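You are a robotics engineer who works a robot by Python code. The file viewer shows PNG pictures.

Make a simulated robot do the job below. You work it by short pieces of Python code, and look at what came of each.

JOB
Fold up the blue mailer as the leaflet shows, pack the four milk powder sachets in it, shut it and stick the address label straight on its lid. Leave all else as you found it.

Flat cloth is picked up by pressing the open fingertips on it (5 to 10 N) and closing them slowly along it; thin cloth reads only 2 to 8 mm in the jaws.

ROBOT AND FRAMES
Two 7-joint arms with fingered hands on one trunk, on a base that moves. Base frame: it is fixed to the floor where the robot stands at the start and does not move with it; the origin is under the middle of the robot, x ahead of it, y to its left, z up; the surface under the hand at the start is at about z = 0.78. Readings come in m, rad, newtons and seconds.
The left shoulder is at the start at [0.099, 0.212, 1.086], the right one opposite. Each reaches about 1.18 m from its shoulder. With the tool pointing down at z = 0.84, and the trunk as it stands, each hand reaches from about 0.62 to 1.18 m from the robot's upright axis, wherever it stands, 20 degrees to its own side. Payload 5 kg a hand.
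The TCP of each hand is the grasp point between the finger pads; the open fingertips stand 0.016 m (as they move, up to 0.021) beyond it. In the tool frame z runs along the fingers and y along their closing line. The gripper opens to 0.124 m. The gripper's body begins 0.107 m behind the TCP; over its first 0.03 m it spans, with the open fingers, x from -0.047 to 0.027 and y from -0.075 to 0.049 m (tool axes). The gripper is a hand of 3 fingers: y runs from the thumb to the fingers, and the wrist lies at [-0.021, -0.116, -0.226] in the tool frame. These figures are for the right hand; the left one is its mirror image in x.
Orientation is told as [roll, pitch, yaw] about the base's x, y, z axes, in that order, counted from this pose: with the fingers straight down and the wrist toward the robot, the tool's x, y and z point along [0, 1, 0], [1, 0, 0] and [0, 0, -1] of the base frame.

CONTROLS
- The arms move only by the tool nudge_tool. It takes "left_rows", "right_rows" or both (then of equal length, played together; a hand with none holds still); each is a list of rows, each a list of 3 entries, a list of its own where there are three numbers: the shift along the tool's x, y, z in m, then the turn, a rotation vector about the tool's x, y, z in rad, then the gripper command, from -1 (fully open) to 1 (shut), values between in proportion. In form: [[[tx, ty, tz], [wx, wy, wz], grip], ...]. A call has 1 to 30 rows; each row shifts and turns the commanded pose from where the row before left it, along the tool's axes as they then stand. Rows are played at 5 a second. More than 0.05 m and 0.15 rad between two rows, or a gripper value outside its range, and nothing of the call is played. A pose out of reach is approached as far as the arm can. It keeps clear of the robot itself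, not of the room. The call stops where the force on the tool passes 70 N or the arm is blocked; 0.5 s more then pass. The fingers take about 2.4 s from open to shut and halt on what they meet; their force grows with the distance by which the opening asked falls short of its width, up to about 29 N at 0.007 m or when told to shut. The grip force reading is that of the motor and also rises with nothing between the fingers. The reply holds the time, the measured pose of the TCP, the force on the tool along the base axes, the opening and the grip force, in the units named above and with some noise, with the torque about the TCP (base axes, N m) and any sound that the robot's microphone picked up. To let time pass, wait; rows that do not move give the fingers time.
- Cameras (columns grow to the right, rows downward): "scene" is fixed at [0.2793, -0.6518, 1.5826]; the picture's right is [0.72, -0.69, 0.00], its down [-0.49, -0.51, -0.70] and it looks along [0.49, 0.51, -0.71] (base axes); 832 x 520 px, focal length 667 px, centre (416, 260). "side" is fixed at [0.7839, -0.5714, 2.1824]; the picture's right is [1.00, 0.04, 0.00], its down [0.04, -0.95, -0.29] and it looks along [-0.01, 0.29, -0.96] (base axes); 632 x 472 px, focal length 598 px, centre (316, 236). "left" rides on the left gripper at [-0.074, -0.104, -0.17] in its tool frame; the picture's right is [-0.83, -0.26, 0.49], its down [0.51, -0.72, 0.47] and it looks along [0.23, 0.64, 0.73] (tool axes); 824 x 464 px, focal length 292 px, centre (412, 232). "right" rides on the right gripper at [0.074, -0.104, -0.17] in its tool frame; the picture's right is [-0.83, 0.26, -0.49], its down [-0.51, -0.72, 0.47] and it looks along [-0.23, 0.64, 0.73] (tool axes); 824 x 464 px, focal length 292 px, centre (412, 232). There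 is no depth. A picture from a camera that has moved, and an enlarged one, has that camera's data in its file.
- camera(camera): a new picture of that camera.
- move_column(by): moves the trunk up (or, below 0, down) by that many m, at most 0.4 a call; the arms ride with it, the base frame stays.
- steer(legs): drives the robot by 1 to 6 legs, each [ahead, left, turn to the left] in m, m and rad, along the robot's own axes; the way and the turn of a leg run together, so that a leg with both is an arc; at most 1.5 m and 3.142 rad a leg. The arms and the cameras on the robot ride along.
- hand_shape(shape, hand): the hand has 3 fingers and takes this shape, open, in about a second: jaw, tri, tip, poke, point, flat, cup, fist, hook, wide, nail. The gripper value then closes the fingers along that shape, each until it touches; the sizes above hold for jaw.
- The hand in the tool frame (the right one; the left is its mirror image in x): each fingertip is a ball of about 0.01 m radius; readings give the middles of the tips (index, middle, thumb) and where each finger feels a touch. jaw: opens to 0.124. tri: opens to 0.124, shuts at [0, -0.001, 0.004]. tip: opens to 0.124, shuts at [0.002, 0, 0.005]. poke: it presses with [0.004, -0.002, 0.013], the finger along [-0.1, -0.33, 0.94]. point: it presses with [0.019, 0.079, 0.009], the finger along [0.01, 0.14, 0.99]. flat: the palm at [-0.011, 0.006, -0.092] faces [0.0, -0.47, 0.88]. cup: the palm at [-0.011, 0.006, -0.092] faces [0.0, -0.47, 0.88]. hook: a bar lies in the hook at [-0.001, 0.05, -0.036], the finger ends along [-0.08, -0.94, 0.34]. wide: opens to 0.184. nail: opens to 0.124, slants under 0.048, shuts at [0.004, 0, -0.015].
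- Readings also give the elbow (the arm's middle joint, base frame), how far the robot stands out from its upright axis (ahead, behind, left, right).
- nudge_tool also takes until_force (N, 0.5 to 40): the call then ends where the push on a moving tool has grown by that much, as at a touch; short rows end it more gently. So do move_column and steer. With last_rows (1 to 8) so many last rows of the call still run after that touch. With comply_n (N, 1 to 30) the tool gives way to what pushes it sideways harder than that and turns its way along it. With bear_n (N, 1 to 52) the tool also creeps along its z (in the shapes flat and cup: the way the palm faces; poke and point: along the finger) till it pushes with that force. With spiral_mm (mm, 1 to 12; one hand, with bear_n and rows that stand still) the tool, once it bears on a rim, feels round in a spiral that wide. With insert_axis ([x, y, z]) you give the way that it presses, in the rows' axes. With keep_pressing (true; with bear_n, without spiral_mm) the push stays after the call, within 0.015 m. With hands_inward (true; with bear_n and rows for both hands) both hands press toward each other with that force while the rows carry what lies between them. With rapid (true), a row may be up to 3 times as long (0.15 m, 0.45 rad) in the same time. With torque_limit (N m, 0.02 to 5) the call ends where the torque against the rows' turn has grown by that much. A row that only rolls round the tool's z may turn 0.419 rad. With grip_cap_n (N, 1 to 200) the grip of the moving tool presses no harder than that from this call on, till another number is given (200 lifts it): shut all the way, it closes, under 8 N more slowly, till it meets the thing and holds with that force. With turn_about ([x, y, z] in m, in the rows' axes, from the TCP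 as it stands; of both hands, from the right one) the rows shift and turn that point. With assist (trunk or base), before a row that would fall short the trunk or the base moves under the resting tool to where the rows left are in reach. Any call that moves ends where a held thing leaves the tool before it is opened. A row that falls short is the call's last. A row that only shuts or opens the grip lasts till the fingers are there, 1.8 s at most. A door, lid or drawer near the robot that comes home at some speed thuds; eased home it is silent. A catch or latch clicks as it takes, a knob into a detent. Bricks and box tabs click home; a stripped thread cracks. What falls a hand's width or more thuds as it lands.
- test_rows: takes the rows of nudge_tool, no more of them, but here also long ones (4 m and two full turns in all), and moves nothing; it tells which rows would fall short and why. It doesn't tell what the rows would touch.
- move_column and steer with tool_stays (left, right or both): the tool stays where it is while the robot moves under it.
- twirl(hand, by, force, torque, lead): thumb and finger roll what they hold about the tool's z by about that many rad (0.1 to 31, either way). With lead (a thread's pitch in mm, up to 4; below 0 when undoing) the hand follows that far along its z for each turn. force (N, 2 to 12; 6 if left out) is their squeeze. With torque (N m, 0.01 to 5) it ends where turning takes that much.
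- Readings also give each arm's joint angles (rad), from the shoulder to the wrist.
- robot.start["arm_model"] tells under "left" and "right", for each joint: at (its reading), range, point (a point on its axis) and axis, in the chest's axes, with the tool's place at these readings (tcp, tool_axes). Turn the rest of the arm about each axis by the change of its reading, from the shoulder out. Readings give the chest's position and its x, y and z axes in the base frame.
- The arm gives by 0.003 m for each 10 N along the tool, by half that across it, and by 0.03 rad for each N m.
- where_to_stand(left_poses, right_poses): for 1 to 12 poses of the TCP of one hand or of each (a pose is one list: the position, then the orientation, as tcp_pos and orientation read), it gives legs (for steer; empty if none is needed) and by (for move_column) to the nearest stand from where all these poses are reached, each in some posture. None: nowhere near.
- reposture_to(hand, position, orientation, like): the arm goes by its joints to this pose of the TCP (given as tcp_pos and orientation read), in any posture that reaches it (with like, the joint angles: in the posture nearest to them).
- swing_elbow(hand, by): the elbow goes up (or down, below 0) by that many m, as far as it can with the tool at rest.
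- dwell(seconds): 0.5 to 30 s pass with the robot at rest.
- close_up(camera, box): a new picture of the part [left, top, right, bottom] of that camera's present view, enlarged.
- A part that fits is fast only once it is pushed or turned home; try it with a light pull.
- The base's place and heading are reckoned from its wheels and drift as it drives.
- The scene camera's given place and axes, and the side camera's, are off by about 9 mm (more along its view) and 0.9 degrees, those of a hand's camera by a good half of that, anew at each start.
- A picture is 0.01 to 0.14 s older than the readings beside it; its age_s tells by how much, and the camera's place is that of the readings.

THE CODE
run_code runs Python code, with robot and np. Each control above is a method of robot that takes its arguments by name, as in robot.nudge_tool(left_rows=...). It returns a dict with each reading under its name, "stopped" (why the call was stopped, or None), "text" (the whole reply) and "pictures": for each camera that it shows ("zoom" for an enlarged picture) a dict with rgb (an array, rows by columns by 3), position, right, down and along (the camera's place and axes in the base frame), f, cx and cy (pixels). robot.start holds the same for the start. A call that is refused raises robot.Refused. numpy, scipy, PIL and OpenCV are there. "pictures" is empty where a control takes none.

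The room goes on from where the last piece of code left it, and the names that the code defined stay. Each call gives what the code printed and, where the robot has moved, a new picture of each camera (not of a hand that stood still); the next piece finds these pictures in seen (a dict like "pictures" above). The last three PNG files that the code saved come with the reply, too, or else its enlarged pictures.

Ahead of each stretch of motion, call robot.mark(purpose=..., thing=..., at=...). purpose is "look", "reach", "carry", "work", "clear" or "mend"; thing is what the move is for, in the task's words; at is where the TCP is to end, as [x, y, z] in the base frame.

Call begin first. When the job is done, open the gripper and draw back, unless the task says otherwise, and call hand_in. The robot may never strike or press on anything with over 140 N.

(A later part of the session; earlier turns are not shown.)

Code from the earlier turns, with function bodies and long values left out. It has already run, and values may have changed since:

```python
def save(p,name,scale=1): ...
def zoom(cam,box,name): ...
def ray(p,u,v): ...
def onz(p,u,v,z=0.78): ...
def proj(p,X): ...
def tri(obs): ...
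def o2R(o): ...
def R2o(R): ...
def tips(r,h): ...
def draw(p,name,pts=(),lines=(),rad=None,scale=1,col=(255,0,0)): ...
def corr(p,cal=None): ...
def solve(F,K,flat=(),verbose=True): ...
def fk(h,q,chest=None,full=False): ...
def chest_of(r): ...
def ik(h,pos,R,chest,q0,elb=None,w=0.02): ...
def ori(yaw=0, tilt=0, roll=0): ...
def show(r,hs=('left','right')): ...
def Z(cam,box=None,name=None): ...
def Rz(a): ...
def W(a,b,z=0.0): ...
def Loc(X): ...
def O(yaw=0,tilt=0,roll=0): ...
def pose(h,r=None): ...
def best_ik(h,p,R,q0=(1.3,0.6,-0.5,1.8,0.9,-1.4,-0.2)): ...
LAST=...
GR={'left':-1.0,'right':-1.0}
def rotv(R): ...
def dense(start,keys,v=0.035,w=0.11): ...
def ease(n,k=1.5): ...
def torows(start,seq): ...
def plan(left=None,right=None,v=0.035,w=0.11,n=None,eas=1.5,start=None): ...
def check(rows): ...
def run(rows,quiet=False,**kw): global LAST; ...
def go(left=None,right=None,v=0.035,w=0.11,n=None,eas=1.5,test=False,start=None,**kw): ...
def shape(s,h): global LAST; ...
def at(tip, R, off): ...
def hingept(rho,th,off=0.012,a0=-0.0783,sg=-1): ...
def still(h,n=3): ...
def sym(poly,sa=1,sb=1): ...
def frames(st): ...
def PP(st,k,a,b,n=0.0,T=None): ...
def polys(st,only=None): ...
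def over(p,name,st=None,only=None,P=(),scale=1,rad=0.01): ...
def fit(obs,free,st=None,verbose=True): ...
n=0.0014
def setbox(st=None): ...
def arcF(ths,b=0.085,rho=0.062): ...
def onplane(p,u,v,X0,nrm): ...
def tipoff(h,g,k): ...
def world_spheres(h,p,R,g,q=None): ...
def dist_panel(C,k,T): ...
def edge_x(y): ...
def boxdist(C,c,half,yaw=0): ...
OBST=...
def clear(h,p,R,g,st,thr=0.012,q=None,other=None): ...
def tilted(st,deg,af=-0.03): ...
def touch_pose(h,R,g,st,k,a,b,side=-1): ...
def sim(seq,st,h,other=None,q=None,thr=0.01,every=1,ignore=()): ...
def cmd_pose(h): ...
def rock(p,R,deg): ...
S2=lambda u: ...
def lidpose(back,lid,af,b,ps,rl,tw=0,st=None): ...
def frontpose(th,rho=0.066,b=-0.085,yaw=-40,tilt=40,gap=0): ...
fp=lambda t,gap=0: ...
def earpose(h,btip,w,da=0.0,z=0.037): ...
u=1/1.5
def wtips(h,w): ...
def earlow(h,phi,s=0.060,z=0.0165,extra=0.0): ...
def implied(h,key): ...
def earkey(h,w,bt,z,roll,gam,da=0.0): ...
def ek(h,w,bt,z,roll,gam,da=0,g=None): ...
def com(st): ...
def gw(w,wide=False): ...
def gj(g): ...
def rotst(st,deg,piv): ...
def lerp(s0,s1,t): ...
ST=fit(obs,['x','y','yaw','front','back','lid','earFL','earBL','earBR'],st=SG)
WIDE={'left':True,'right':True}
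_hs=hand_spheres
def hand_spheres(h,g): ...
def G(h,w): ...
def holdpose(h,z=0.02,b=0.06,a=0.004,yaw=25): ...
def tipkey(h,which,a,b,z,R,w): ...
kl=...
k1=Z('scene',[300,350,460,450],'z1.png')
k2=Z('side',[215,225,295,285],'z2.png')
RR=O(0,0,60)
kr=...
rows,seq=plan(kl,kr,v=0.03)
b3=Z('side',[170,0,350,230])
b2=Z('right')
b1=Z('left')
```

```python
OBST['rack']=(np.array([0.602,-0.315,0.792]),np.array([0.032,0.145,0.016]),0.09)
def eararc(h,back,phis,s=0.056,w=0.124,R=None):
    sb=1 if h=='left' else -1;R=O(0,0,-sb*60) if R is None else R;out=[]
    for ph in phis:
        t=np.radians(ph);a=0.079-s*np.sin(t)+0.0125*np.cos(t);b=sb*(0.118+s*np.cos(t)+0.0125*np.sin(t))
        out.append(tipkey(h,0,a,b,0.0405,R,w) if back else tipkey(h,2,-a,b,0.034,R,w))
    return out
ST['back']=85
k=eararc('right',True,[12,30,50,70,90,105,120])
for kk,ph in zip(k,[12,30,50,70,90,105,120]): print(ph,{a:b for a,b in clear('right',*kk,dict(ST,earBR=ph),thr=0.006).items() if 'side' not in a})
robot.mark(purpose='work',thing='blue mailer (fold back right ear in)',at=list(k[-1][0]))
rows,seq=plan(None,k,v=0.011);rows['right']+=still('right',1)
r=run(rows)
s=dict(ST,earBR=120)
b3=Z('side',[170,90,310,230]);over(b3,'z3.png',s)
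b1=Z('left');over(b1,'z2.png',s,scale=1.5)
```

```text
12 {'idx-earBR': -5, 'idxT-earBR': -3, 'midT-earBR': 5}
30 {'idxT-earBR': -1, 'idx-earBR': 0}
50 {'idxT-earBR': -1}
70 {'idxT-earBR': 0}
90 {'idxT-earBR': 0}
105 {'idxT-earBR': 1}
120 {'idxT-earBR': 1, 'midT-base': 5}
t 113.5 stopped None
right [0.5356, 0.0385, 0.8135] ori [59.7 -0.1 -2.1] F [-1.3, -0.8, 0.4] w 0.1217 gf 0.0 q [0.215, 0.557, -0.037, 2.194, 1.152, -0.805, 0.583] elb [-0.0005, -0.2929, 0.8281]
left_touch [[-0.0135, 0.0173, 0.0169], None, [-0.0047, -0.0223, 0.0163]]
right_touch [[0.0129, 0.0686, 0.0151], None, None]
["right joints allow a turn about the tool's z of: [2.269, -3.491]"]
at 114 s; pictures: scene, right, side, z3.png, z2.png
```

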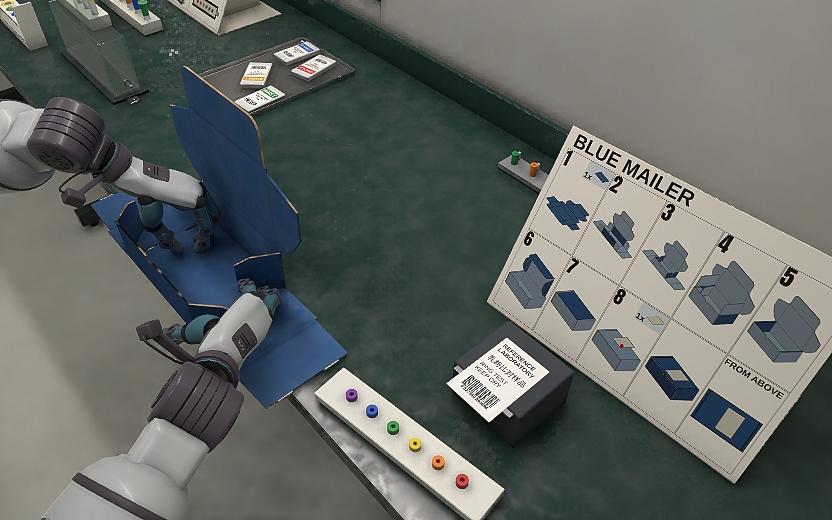

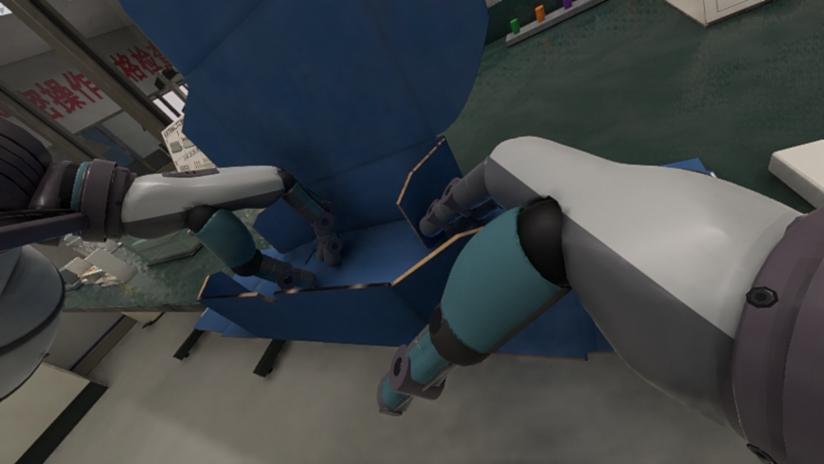

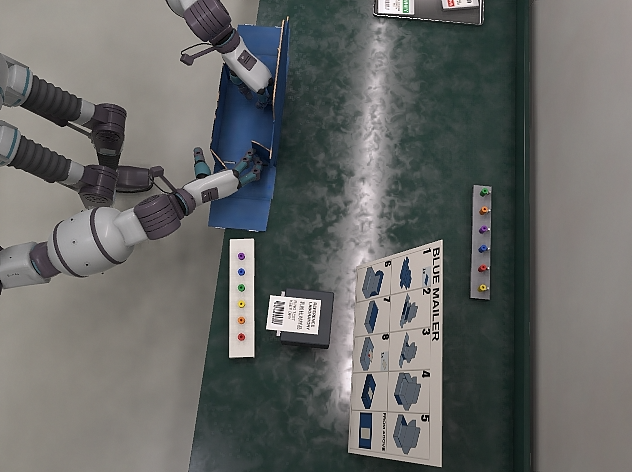

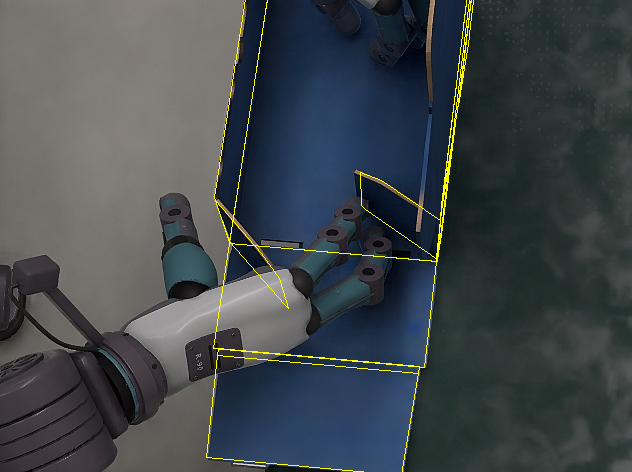

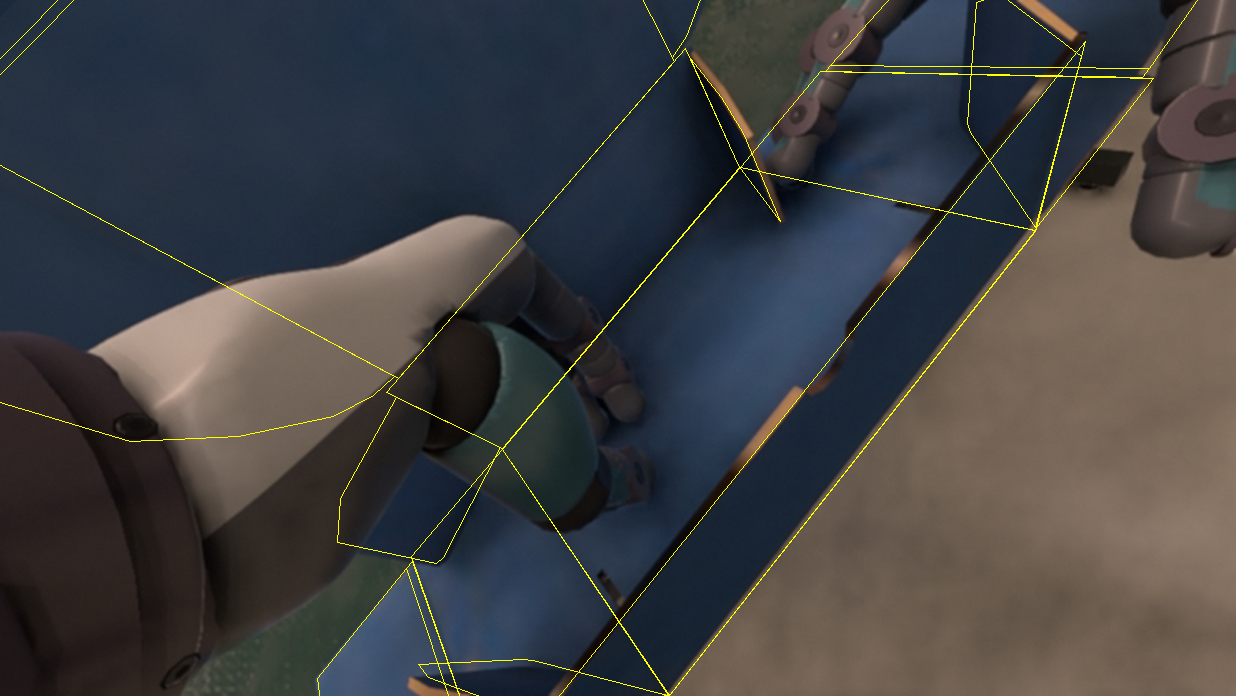

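```python
RR=O(0,0,60)
k0=[tipkey('right',0,0.024,-0.135,0.0405,RR,0.124),tipkey('right',0,0.05,-0.172,0.0405,RR,0.124),tipkey('right',2,-0.056,-0.176,0.034,RR,0.124)]
ph=[46,70,90,105,120];k=eararc('right',False,ph)
ST.update(earBR=88,back=88)
rows,seq=plan(None,k0,v=0.02);sim(seq,ST,'right',thr=0.005,ignore=('side','table','base'))
for kk,p_ in zip(k,ph): print(p_,{a:b for a,b in clear('right',*kk,dict(ST,earFR=p_),thr=0.006).items() if 'side' not in a})
rows2,_=plan(None,k,v=0.011,start={'right':k0[-1]});rows['right']+=rows2['right']+still('right',1)
robot.mark(purpose='work',thing='blue mailer (fold front right ear in)',at=list(k[-1][0]))
r=run(rows)
s=dict(ST,earFR=120)
b3=Z('side',[170,90,310,230]);over(b3,'z3.png',s)
b1=Z('left');over(b1,'z2.png',s,scale=1.5)
```

```text
right 0 [0.534 0.031 0.814]  {'midT-earBR': -11, 'idx-earBR': -8, 'idxT-earBR': -8}
right 1 [0.532 0.016 0.814]  {'idxT-earBR': -9, 'midT-earBR': 3}
right end q [ 0.31  0.63  0.02  2.03  1.36 -0.83  0.46] elbow [ 0.04 -0.32  0.85]
46 {'thbT-earFR': 1}
70 {'thbT-earFR': 1}
90 {'thbT-earFR': 1}
105 {'thbT-earFR': 1}
120 {'thbT-earFR': 1}
t 117.9 stopped None
right [0.628, 0.041, 0.814] ori [60.2  0.2 -2.3] F [0.2, -1.4, -0.1] w 0.1203 gf 0.0 q [0.445, 0.543, -0.127, 2.014, 1.161, -0.829, 0.6] elb [0.087, -0.2835, 0.8161]
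left_touch [[-0.0147, 0.0185, 0.0164], None, [-0.0047, -0.0236, 0.0148]]
right_touch [None, None, [0.0054, -0.0834, 0.0083]]
["right joints allow a turn about the tool's z of: [2.443, -3.491]"]
at 118 s; pictures: scene, right, side, z3.png, z2.png
```

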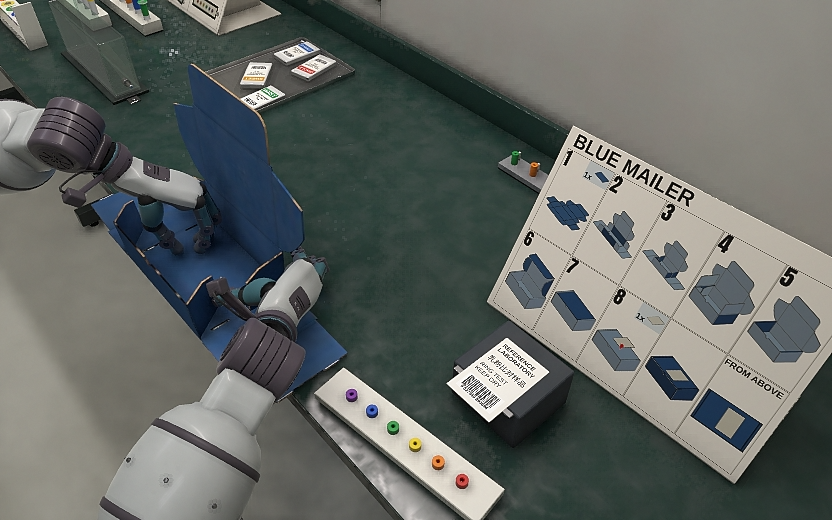

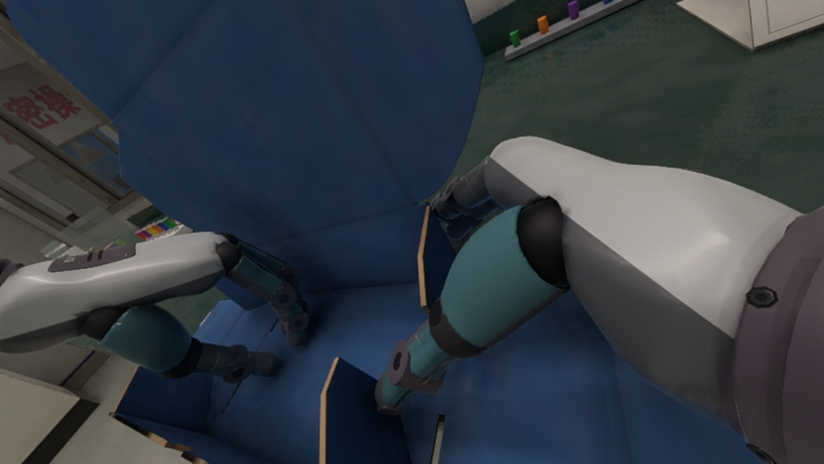

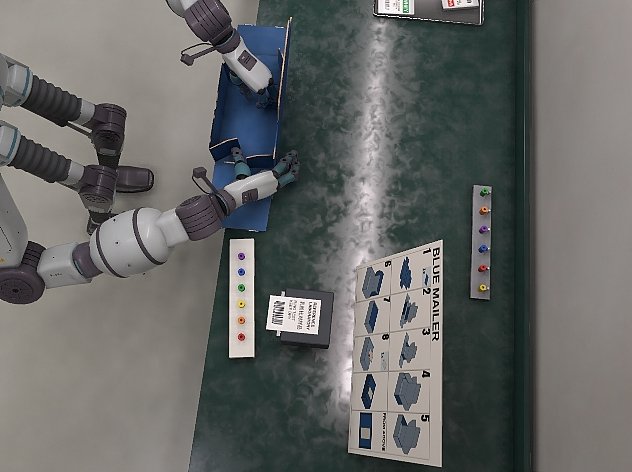

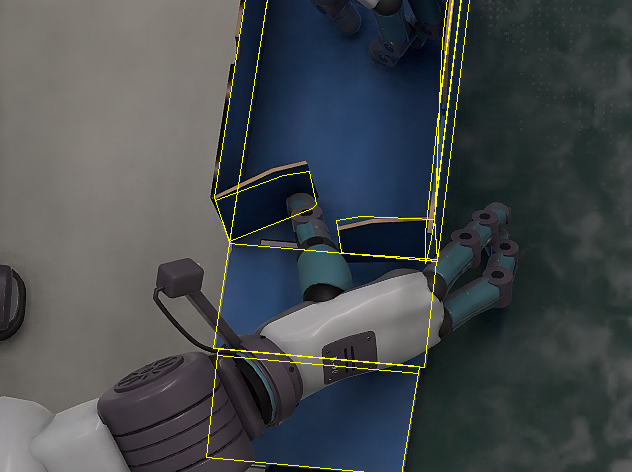

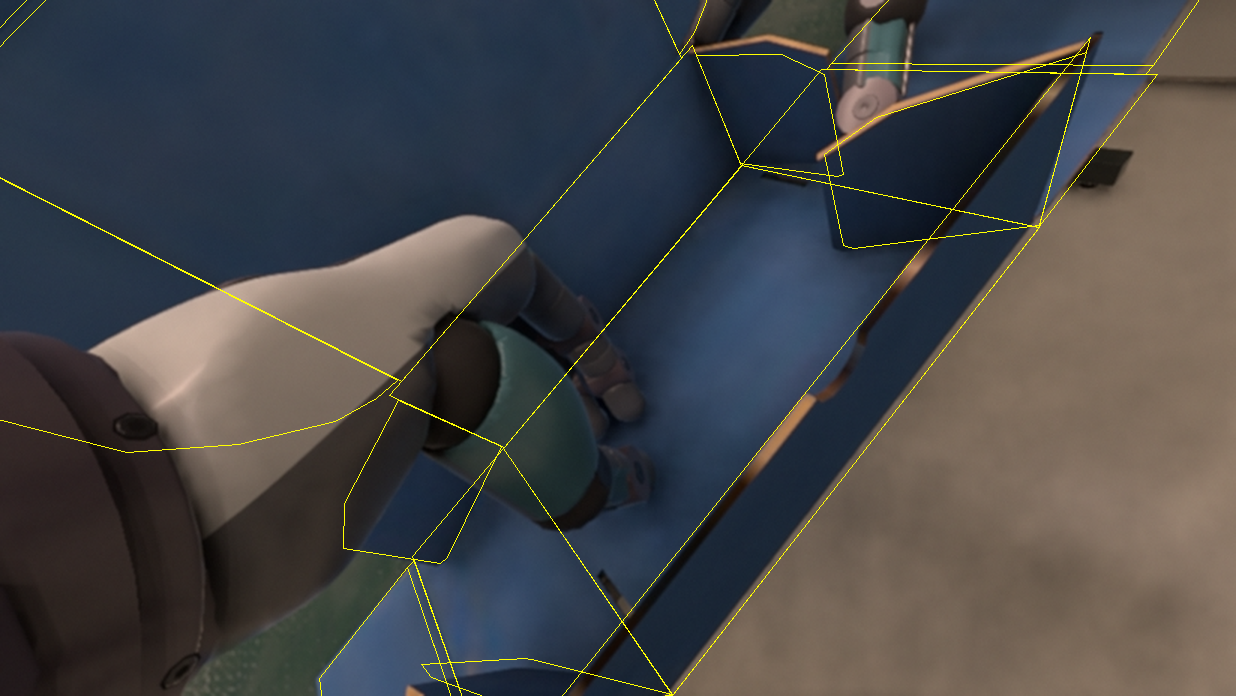

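```python
def cmd_pose(h):
    p,R=pose(h);F=np.array(LAST[h+'_ft_force'])
    if np.linalg.norm(F)<2.5: return p,R
    Ft=R.T@F;return p-R@(Ft*np.array([.0002,.0002,.0005])),R
k=[tipkey('right',2,-0.024,-0.14,0.036,RR,0.124),tipkey('right',2,-0.035,-0.165,0.05,RR,0.124)]
robot.mark(purpose='clear',thing='blue mailer (right ears)',at=list(k[-1][0]))
r=go(None,k,v=0.02)
ST.update(earFR=89,earBR=85,back=88,front=90)
RLe=O(0,0,-60)
pc,Rc=cmd_pose('left');p,R=pose('left')
kl=[(p+[0,0,0.03],R,GR['left']),(W(0.0,0.09,0.115),O(-20,0,-12),G('left',0.025)),(W(-0.005,0.19,0.125),O(-10,0,-40),G('left',0.07)),(W(0.008,0.218,0.075),O(-2,0,-57),G('left',0.118)),tipkey('left',1,0.084,0.193,0.019,RLe,0.124)]
kr=[(W(0.015,-0.205,0.085),O(5,0,52),G('right',0.09)),(W(0.0,-0.16,0.13),O(14,0,32),G('right',0.05)),(W(0.003,-0.085,0.12),O(22,0,10),G('right',0.02)),(W(0.004,-0.06,0.07),O(25,0,1),G('right',0.015)),holdpose('right',0.024)]
rows,seq=plan(kl,kr,v=0.028,start={'left':(pc,Rc,GR['left'])})
ig=('T-base','T-side','T-table','mid-table','mid-side','mid-base','idx-base','idx-table')
sim(seq,ST,'left',thr=0.008,ignore=ig);sim(seq,ST,'right',thr=0.008,ignore=ig);check(rows)
b3=Z('side',[170,0,350,230]);over(b3,'z3.png')
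```

```text
t 119.7 stopped None
right [0.6148, -0.022, 0.8303] ori [59.7 -0.3 -2.6] F [0.0, -0.4, -0.1] w 0.1242 gf 0.1 q [0.379, 0.637, -0.024, 2.025, 1.318, -0.829, 0.52] elb [0.0658, -0.327, 0.8435]
left_touch [[-0.0143, 0.0182, 0.0163], None, [-0.0051, -0.0231, 0.0157]]
["right joints allow a turn about the tool's z of: [2.443, -3.316]"]
left 0 [0.592 0.205 0.797]  {'mid-back': 7}
left 1 [0.591 0.205 0.818]  {'mid-back': 8}
left end q [ 0.41  0.69 -0.13  2.    1.39 -0.78  0.46] elbow [0.08 0.68 0.86]
right 6 [ 0.577 -0.014  0.91 ]  {'mid-wingR': 5}
right 7 [0.578 0.002 0.909]  {'mid-wingR': 8}
right end q [ 0.88  0.67 -0.72  2.24  0.47 -1.43  0.58] elbow [ 0.25 -0.32  0.88]
16 rows: every row is in reach
left fingertips at the last pose, as now bent (base frame): [[0.62, 0.324, 0.821], [0.622, 0.336, 0.801], [0.585, 0.331, 0.815]]
right fingertips at the last pose, as now bent (base frame): [[0.648, 0.12, 0.802], [0.658, 0.098, 0.8], [0.519, 0.058, 0.804]]
at 120 s; pictures: scene, right, side, z3.png
```

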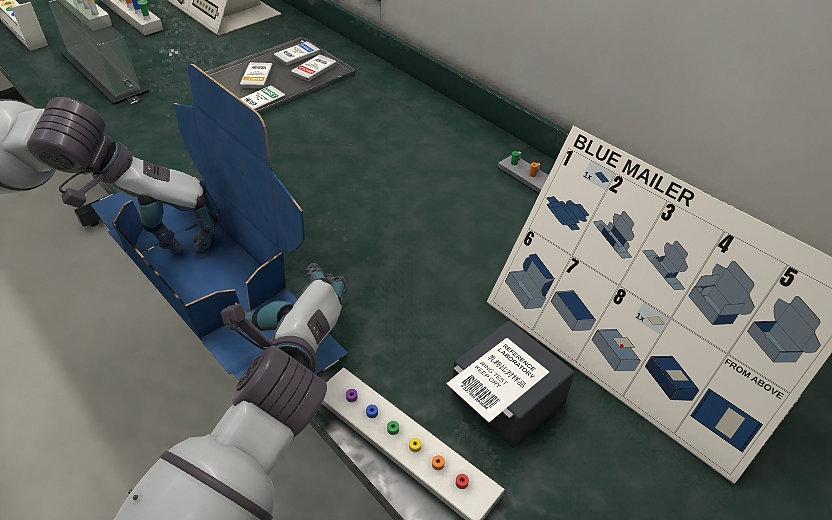

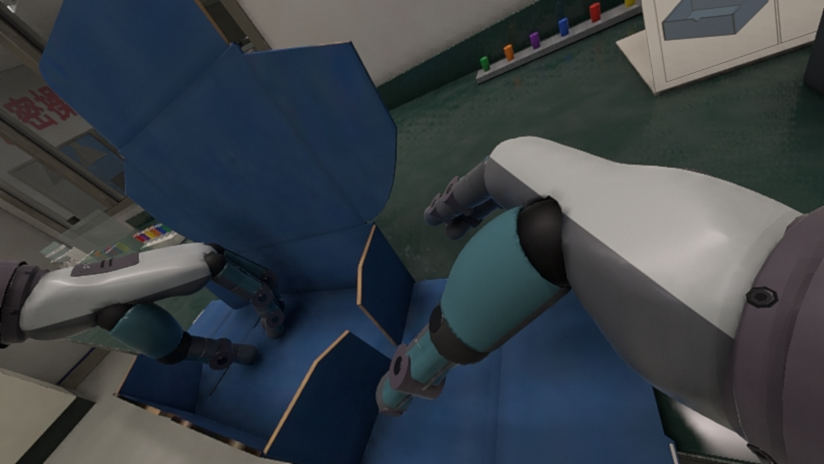

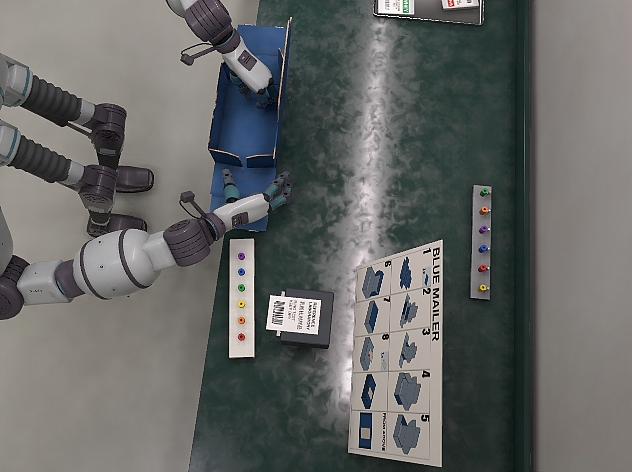

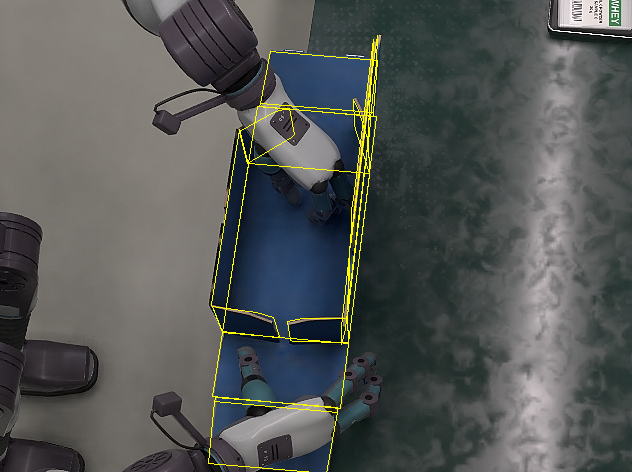

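```python
ST.update(earFR=86,earBR=84)
kr=[(W(0.0,-0.205,0.085),O(5,0,52),G('right',0.08)),(W(-0.022,-0.16,0.13),O(14,0,32),G('right',0.04)),(W(-0.008,-0.085,0.125),O(22,0,10),G('right',0.015)),(W(0.003,-0.06,0.07),O(25,0,1),G('right',0.015)),holdpose('right',0.024)]
rows,seq=plan(kl,kr,n=19,start={'left':(pc,Rc,GR['left'])})
sim(seq,ST,'right',thr=0.012,ignore=ig)
robot.mark(purpose='reach',thing='blue mailer (hold base, back left ear)',at=list(kl[-1][0]))
r=run(rows)
r=run({'right':still('right',5)},bear_n=24,keep_pressing=True)
for h in('left','right'): print([Loc(t) for t in tips(LAST,h)])
b3=Z('side',[170,0,350,230]);over(b3,'z3.png')
b1=Z('left');over(b1,'z2.png',scale=1.5)
```

```text
right 16 [0.585 0.085 0.834]  {'mid-lid': 10, 'mid-back': 11}
right 17 [0.585 0.085 0.814]  {'mid-back': 9, 'mid-lid': 11}
right 18 [0.585 0.085 0.804]  {'mid-back': 8}
right end q [ 0.88  0.67 -0.71  2.24  0.47 -1.43  0.58] elbow [ 0.25 -0.32  0.88]
t 124.8 stopped None
left [0.6036, 0.3325, 0.8145] ori [-60.2  -0.1  -2.2] F [-0.8, -0.1, 1.3] w 0.1201 gf 0.2 q [0.407, 0.723, -0.15, 2.009, 1.408, -0.744, 0.468] elb [0.0792, 0.6916, 0.8652]
right [0.5839, 0.085, 0.8062] ori [ 0.2  0.2 22.7] F [0.0, 0.4, 0.7] w 0.0152 gf 0.0 q [0.892, 0.681, -0.724, 2.248, 0.483, -1.426, 0.592] elb [0.2482, -0.3251, 0.8841]
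["left joints allow a turn about the tool's z of: [3.316, -2.443]", "right joints allow a turn about the tool's z of: [0.873, -4.014]"]
t 126.3 stopped None
right [0.5847, 0.0857, 0.7999] ori [ 0.5  0.4 22.7] F [-2.0, -1.3, 22.9] w 0.0175 gf 0.1 q [0.885, 0.677, -0.726, 2.234, 0.483, -1.412, 0.586] elb [0.2465, -0.3249, 0.8862]
left_mean force [-0.22, -0.11, 0.08]
right_mean force [-1.08, -0.69, 15.42]
right_touch [[0.0143, 0.0183, 0.0156], None, [0.0034, -0.024, 0.0154]]
["right joints allow a turn about the tool's z of: [1.745, -4.014]"]
[array([0.0822, 0.1821, 0.0417]), array([0.0835, 0.1927, 0.0204]), array([-0.0616,  0.1863,  0.0341])]
[array([ 0.0154, -0.0436,  0.015 ]), array([ 0.0257, -0.0652,  0.0145]), array([-0.0133, -0.0682,  0.017 ])]
at 126 s; pictures: scene, right, left, side, z3.png, z2.png
```

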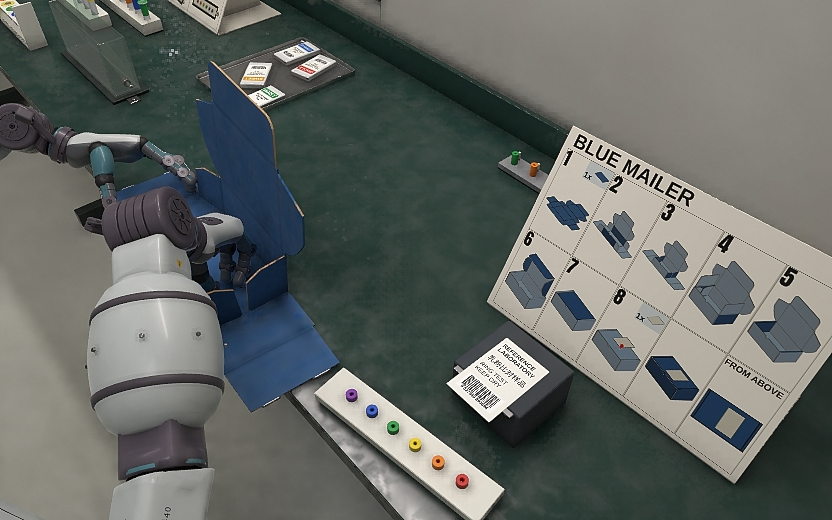

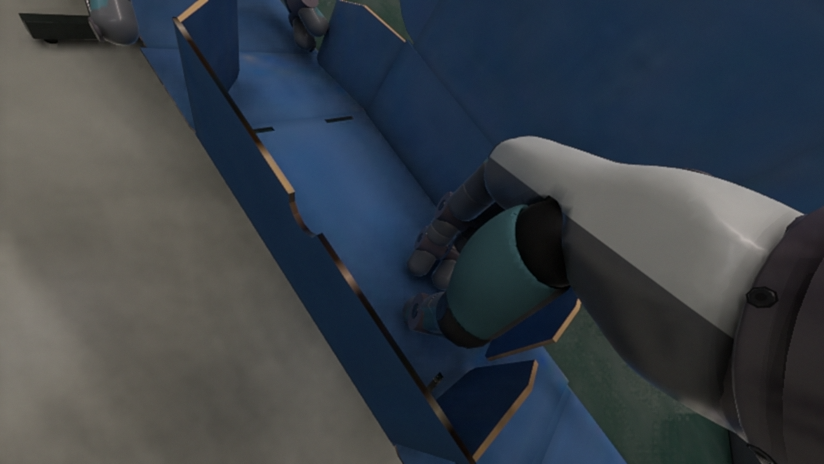

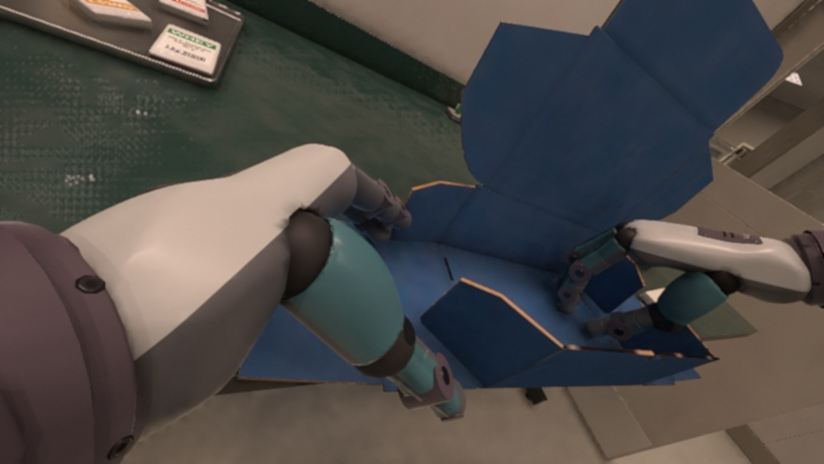

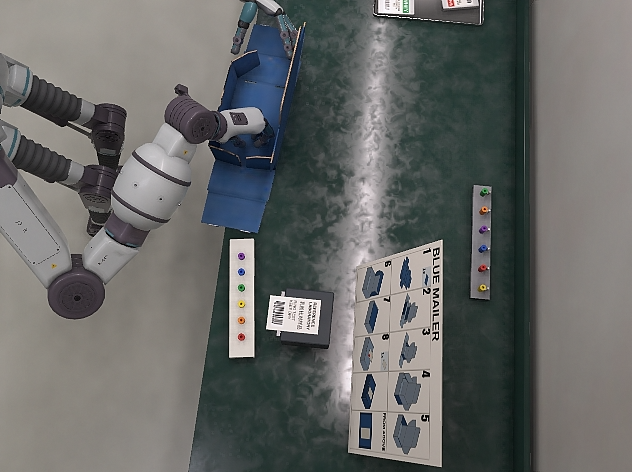

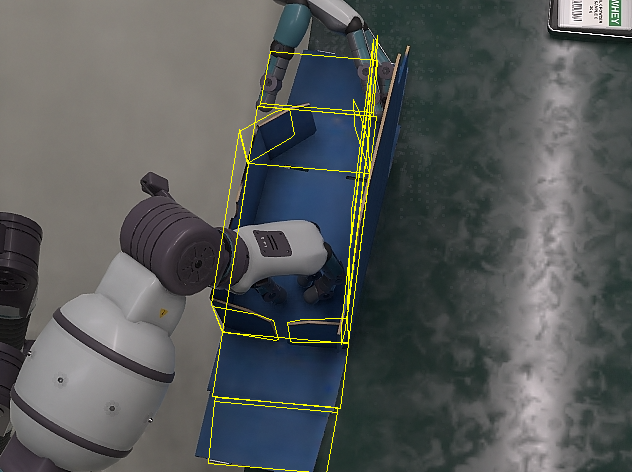

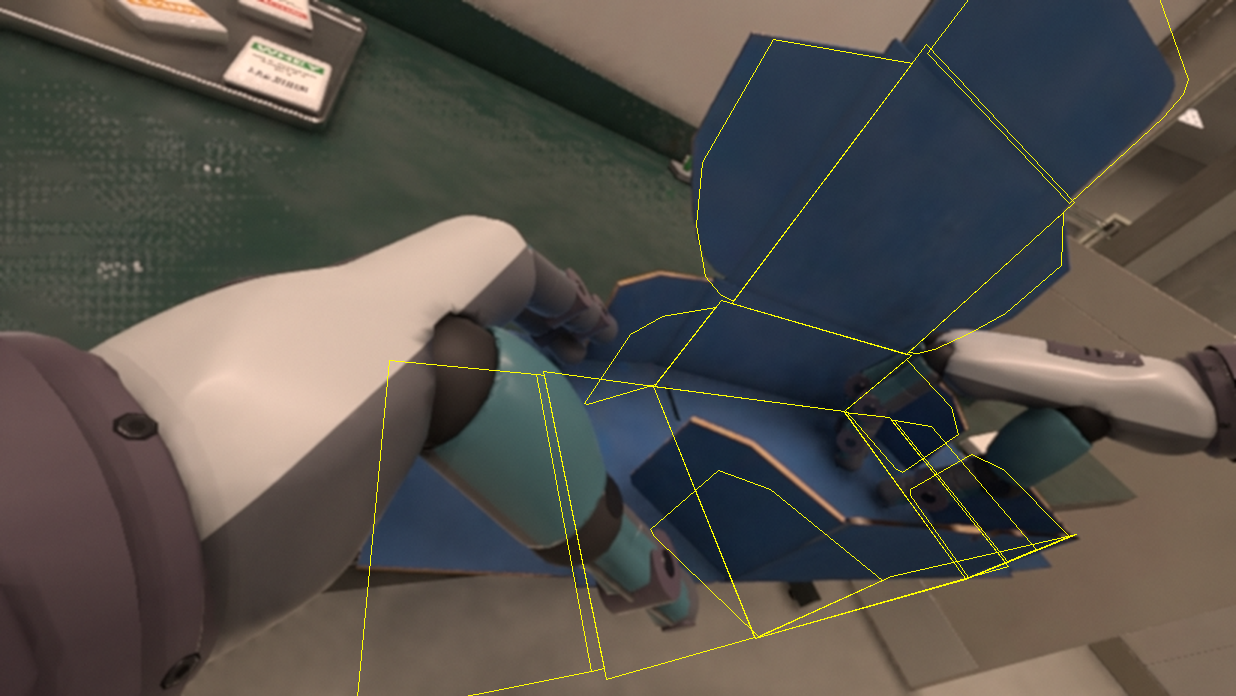

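```python
b2=Z('right');b4=Z('scene',[60,40,360,420],'z1.png')
obs=[(b2,325,121,'base',(.025,.1145,n)),(b2,353,118,'base',(.0565,.1145,n)),(b2,274,129,'base',(-.025,.1145,n)),(b2,174,19,'front',(-.158,.118,0)),(b2,476,461,'front',(-.158,-.118,0)),(b2,535,361,'earFR',(-.14,-.189,0)),(b2,409,42,'back',(.159,.118,0)),(b2,340,2,'earBL',(.14,.189,0)),(b2,580,300,'back',(.159,-.118,0)),(b2,489,359,'earBR',(.14,-.189,0)),(b2,569,383,'sideR',(.078,-.203,n)),
(b1,670*u,388*u,'base',(.0565,.1145,n)),(b1,677*u,420*u,'base',(.025,.1145,n)),(b1,357*u,566*u,'innerL',(-.071,.2875,n)),(b1,846*u,521*u,'front',(-.158,.118,0)),(b1,693*u,419*u,'earFL',(-.14,.189,0)),(b1,752*u,35*u,'wingL',(.2756,.1815,0)),(b1,620*u,285*u,'earBL',(.14,.189,0)),(b1,722*u,276*u,'back',(.159,.118,0)),(b1,893*u,40*u,'lid',(.308,.109,0)),(b1,1078*u,537*u,'front',(-.158,-.118,0)),
(b3,196,455,'innerR',(-.071,-.2875,n)),(b3,207,390,'sideR',(-.078,-.203,n)),(b3,308,105,'earFL',(-.14,.189,0))]
ST=fit(obs,['x','y','yaw','front','back','lid','earFL','earBL','earFR','earBR'],st=dict(ST,yaw=-8));setbox()
for h in('left','right'): print([Loc(t) for t in tips(LAST,h)])
print([Loc([edge_x(y),y,0.78]) for y in(-0.1,0.17,0.33,0.4)])
over(b2,'z2.png',scale=1.5);over(b1,'z3.png',scale=1.5);over(b4,'z1.png')
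```

```text
{'x': 0.5955, 'y': 0.1435, 'yaw': -8.4, 'front': 87.7, 'back': 99.5, 'lid': -21.7, 'earFL': 45.3, 'earBL': 0.9, 'earFR': 83.0, 'earBR': 84.5}
res mm [ 2.4  1.9  1.3  2.6  0.8  2.1 13.9  1.3 15.2 17.5  2.4  3.2  1.   1.   1.   1.8  3.5  4.  13.4  4.9  1.9  2.3  1.3  1. ]
[array([0.0508, 0.1896, 0.0417]), array([0.051 , 0.2003, 0.0204]), array([-0.0926,  0.1787,  0.0341])]
[array([ 0.0079, -0.0419,  0.015 ]), array([ 0.0205, -0.0623,  0.0145]), array([-0.018 , -0.0693,  0.017 ])]
[array([-0.0139, -0.2482,  0.    ]), array([-0.0399,  0.0209,  0.    ]), array([-0.0553,  0.1804,  0.    ]), array([-0.062 ,  0.2501,  0.    ])]
at 126 s; pictures: z2.png, z3.png, z1.png
```

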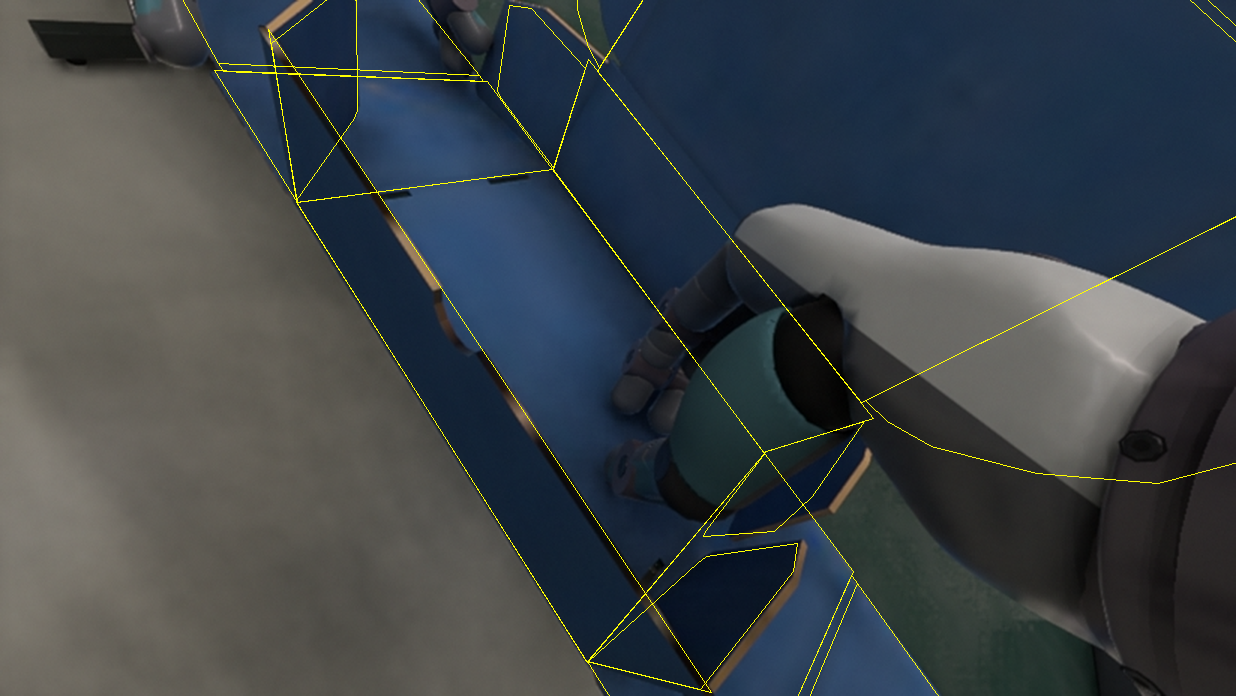

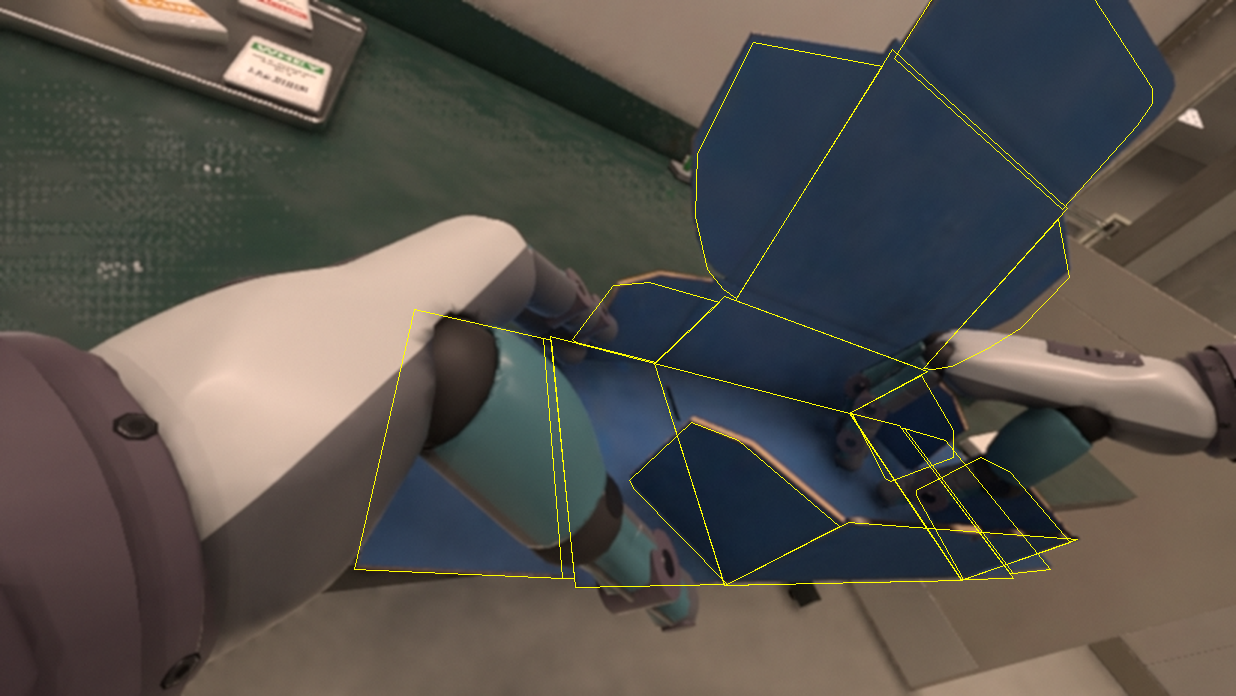

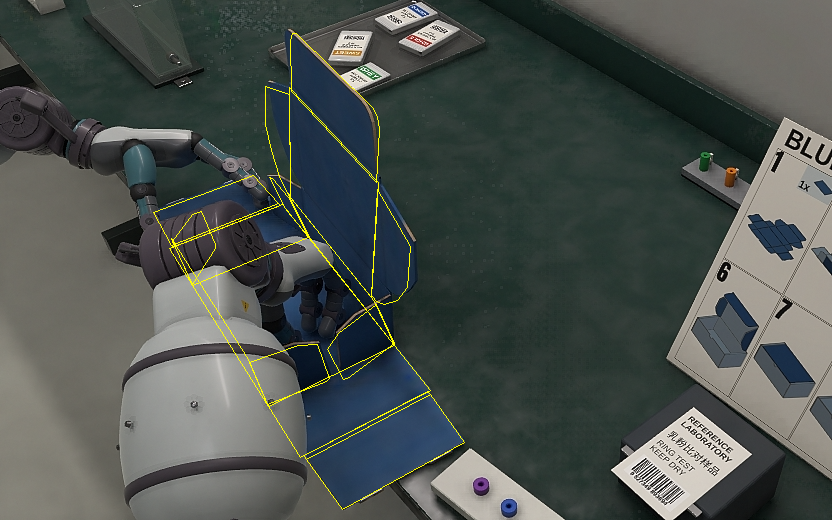

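```python
ST=fit(obs,['x','y','yaw','front','back','earFL','earBL','earFR','earBR'],st=dict(ST,back=84,lid=-2,earBL=15));setbox()
for h in('left','right'): print([Loc(t) for t in tips(LAST,h)])
print([Loc([edge_x(y),y,0.78]) for y in(-0.1,0.17,0.33,0.4)])
over(b2,'z2.png',scale=1.5);over(b1,'z3.png',scale=1.5)
```

```text
{'x': 0.595, 'y': 0.1433, 'yaw': -8.5, 'front': 88.0, 'back': 86.3, 'earFL': 45.1, 'earBL': 14.0, 'earFR': 83.1, 'earBR': 78.2}
res mm [ 2.2  1.7  1.   2.9  0.8  2.5  1.9  0.5 25.7 41.1  1.9  2.7  1.4  1.1  1.   2.1  1.   0.8  4.1  2.2  1.9  3.   1.8  1.2]
[array([0.0511, 0.1898, 0.0417]), array([0.0513, 0.2005, 0.0204]), array([-0.0924,  0.1789,  0.0341])]
[array([ 0.0084, -0.0417,  0.015 ]), array([ 0.0209, -0.062 ,  0.0145]), array([-0.0176, -0.0691,  0.017 ])]
[array([-0.0133, -0.248 ,  0.    ]), array([-0.0395,  0.0211,  0.    ]), array([-0.055 ,  0.1806,  0.    ]), array([-0.0618,  0.2503,  0.    ])]
at 126 s; pictures: z2.png, z3.png
```

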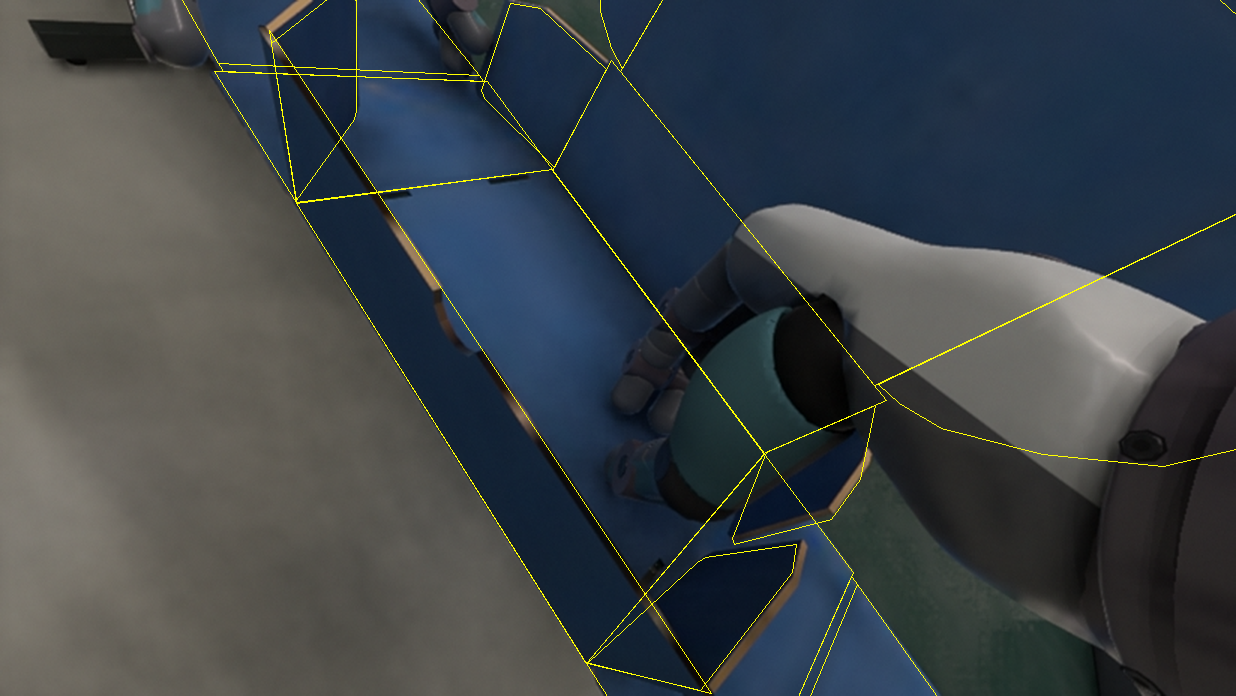

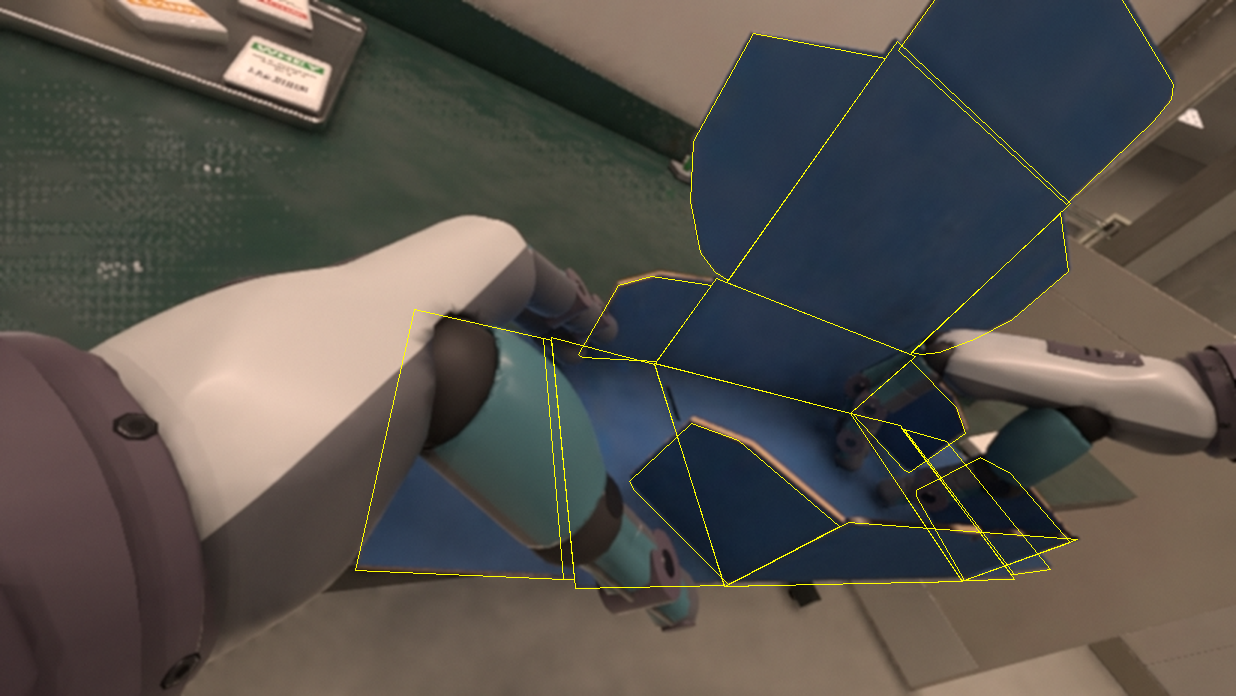

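```python
ST.update(earBR=81)
RLe=O(0,0,-60)
k0=[tipkey('left',0,0.052,0.203,0.0415,O(3,0,-60),0.124),tipkey('left',0,0.085,0.203,0.041,O(1,0,-60),0.124),tipkey('left',0,0.087,0.181,0.0405,RLe,0.124)]
ph=[14,30,50,70,90,105,121];k=eararc('left',True,ph)
rows,seq=plan(k0,None,v=0.016);sim(seq,ST,'left',thr=0.004,ignore=('side','table','base'))
for kk,p_ in zip(k,ph): print(p_,{a:b for a,b in clear('left',*kk,dict(ST,earBL=p_),thr=0.006).items() if 'side' not in a})
rows2,_=plan(k,None,v=0.011,start={'left':k0[-1]});rows['left']+=rows2['left']+still('left',1)
robot.mark(purpose='work',thing='blue mailer (fold back left ear in)',at=list(k[-1][0]))
r=run(rows)
s=dict(ST,earBL=120,back=89)
b3=Z('side',[170,0,330,130]);over(b3,'z3.png',s)
b2=Z('right');over(b2,'z2.png',s,scale=1.5)
```

```text
left end q [ 0.56  0.69 -0.22  1.87  1.52 -0.85  0.34] elbow [0.14 0.68 0.86]
14 {'idx-earBL': -4, 'idxT-earBL': -2, 'midT-earBL': 5}
30 {'idxT-earBL': 0, 'idx-earBL': 1}
50 {'idxT-earBL': 0}
70 {'idxT-earBL': 0}
90 {'idxT-earBL': 0}
105 {'idxT-earBL': 0}
121 {'idxT-earBL': 1, 'midT-base': 5}
t 131.4 stopped None
left [0.5669, 0.2558, 0.8138] ori [-60.   -0.1  -8.3] F [0.1, 0.4, 0.0] w 0.12 gf 0.2 q [0.442, 0.675, -0.265, 2.072, 1.312, -0.773, 0.515] elb [0.0895, 0.6711, 0.8504]
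left_touch [[-0.0142, 0.0792, 0.0118], None, None]
right_touch [[0.0151, 0.018, 0.0164], None, [0.0042, -0.0234, 0.0162]]
["left joints allow a turn about the tool's z of: [3.316, -2.443]"]
at 131 s; pictures: scene, left, side, z3.png, z2.png
```

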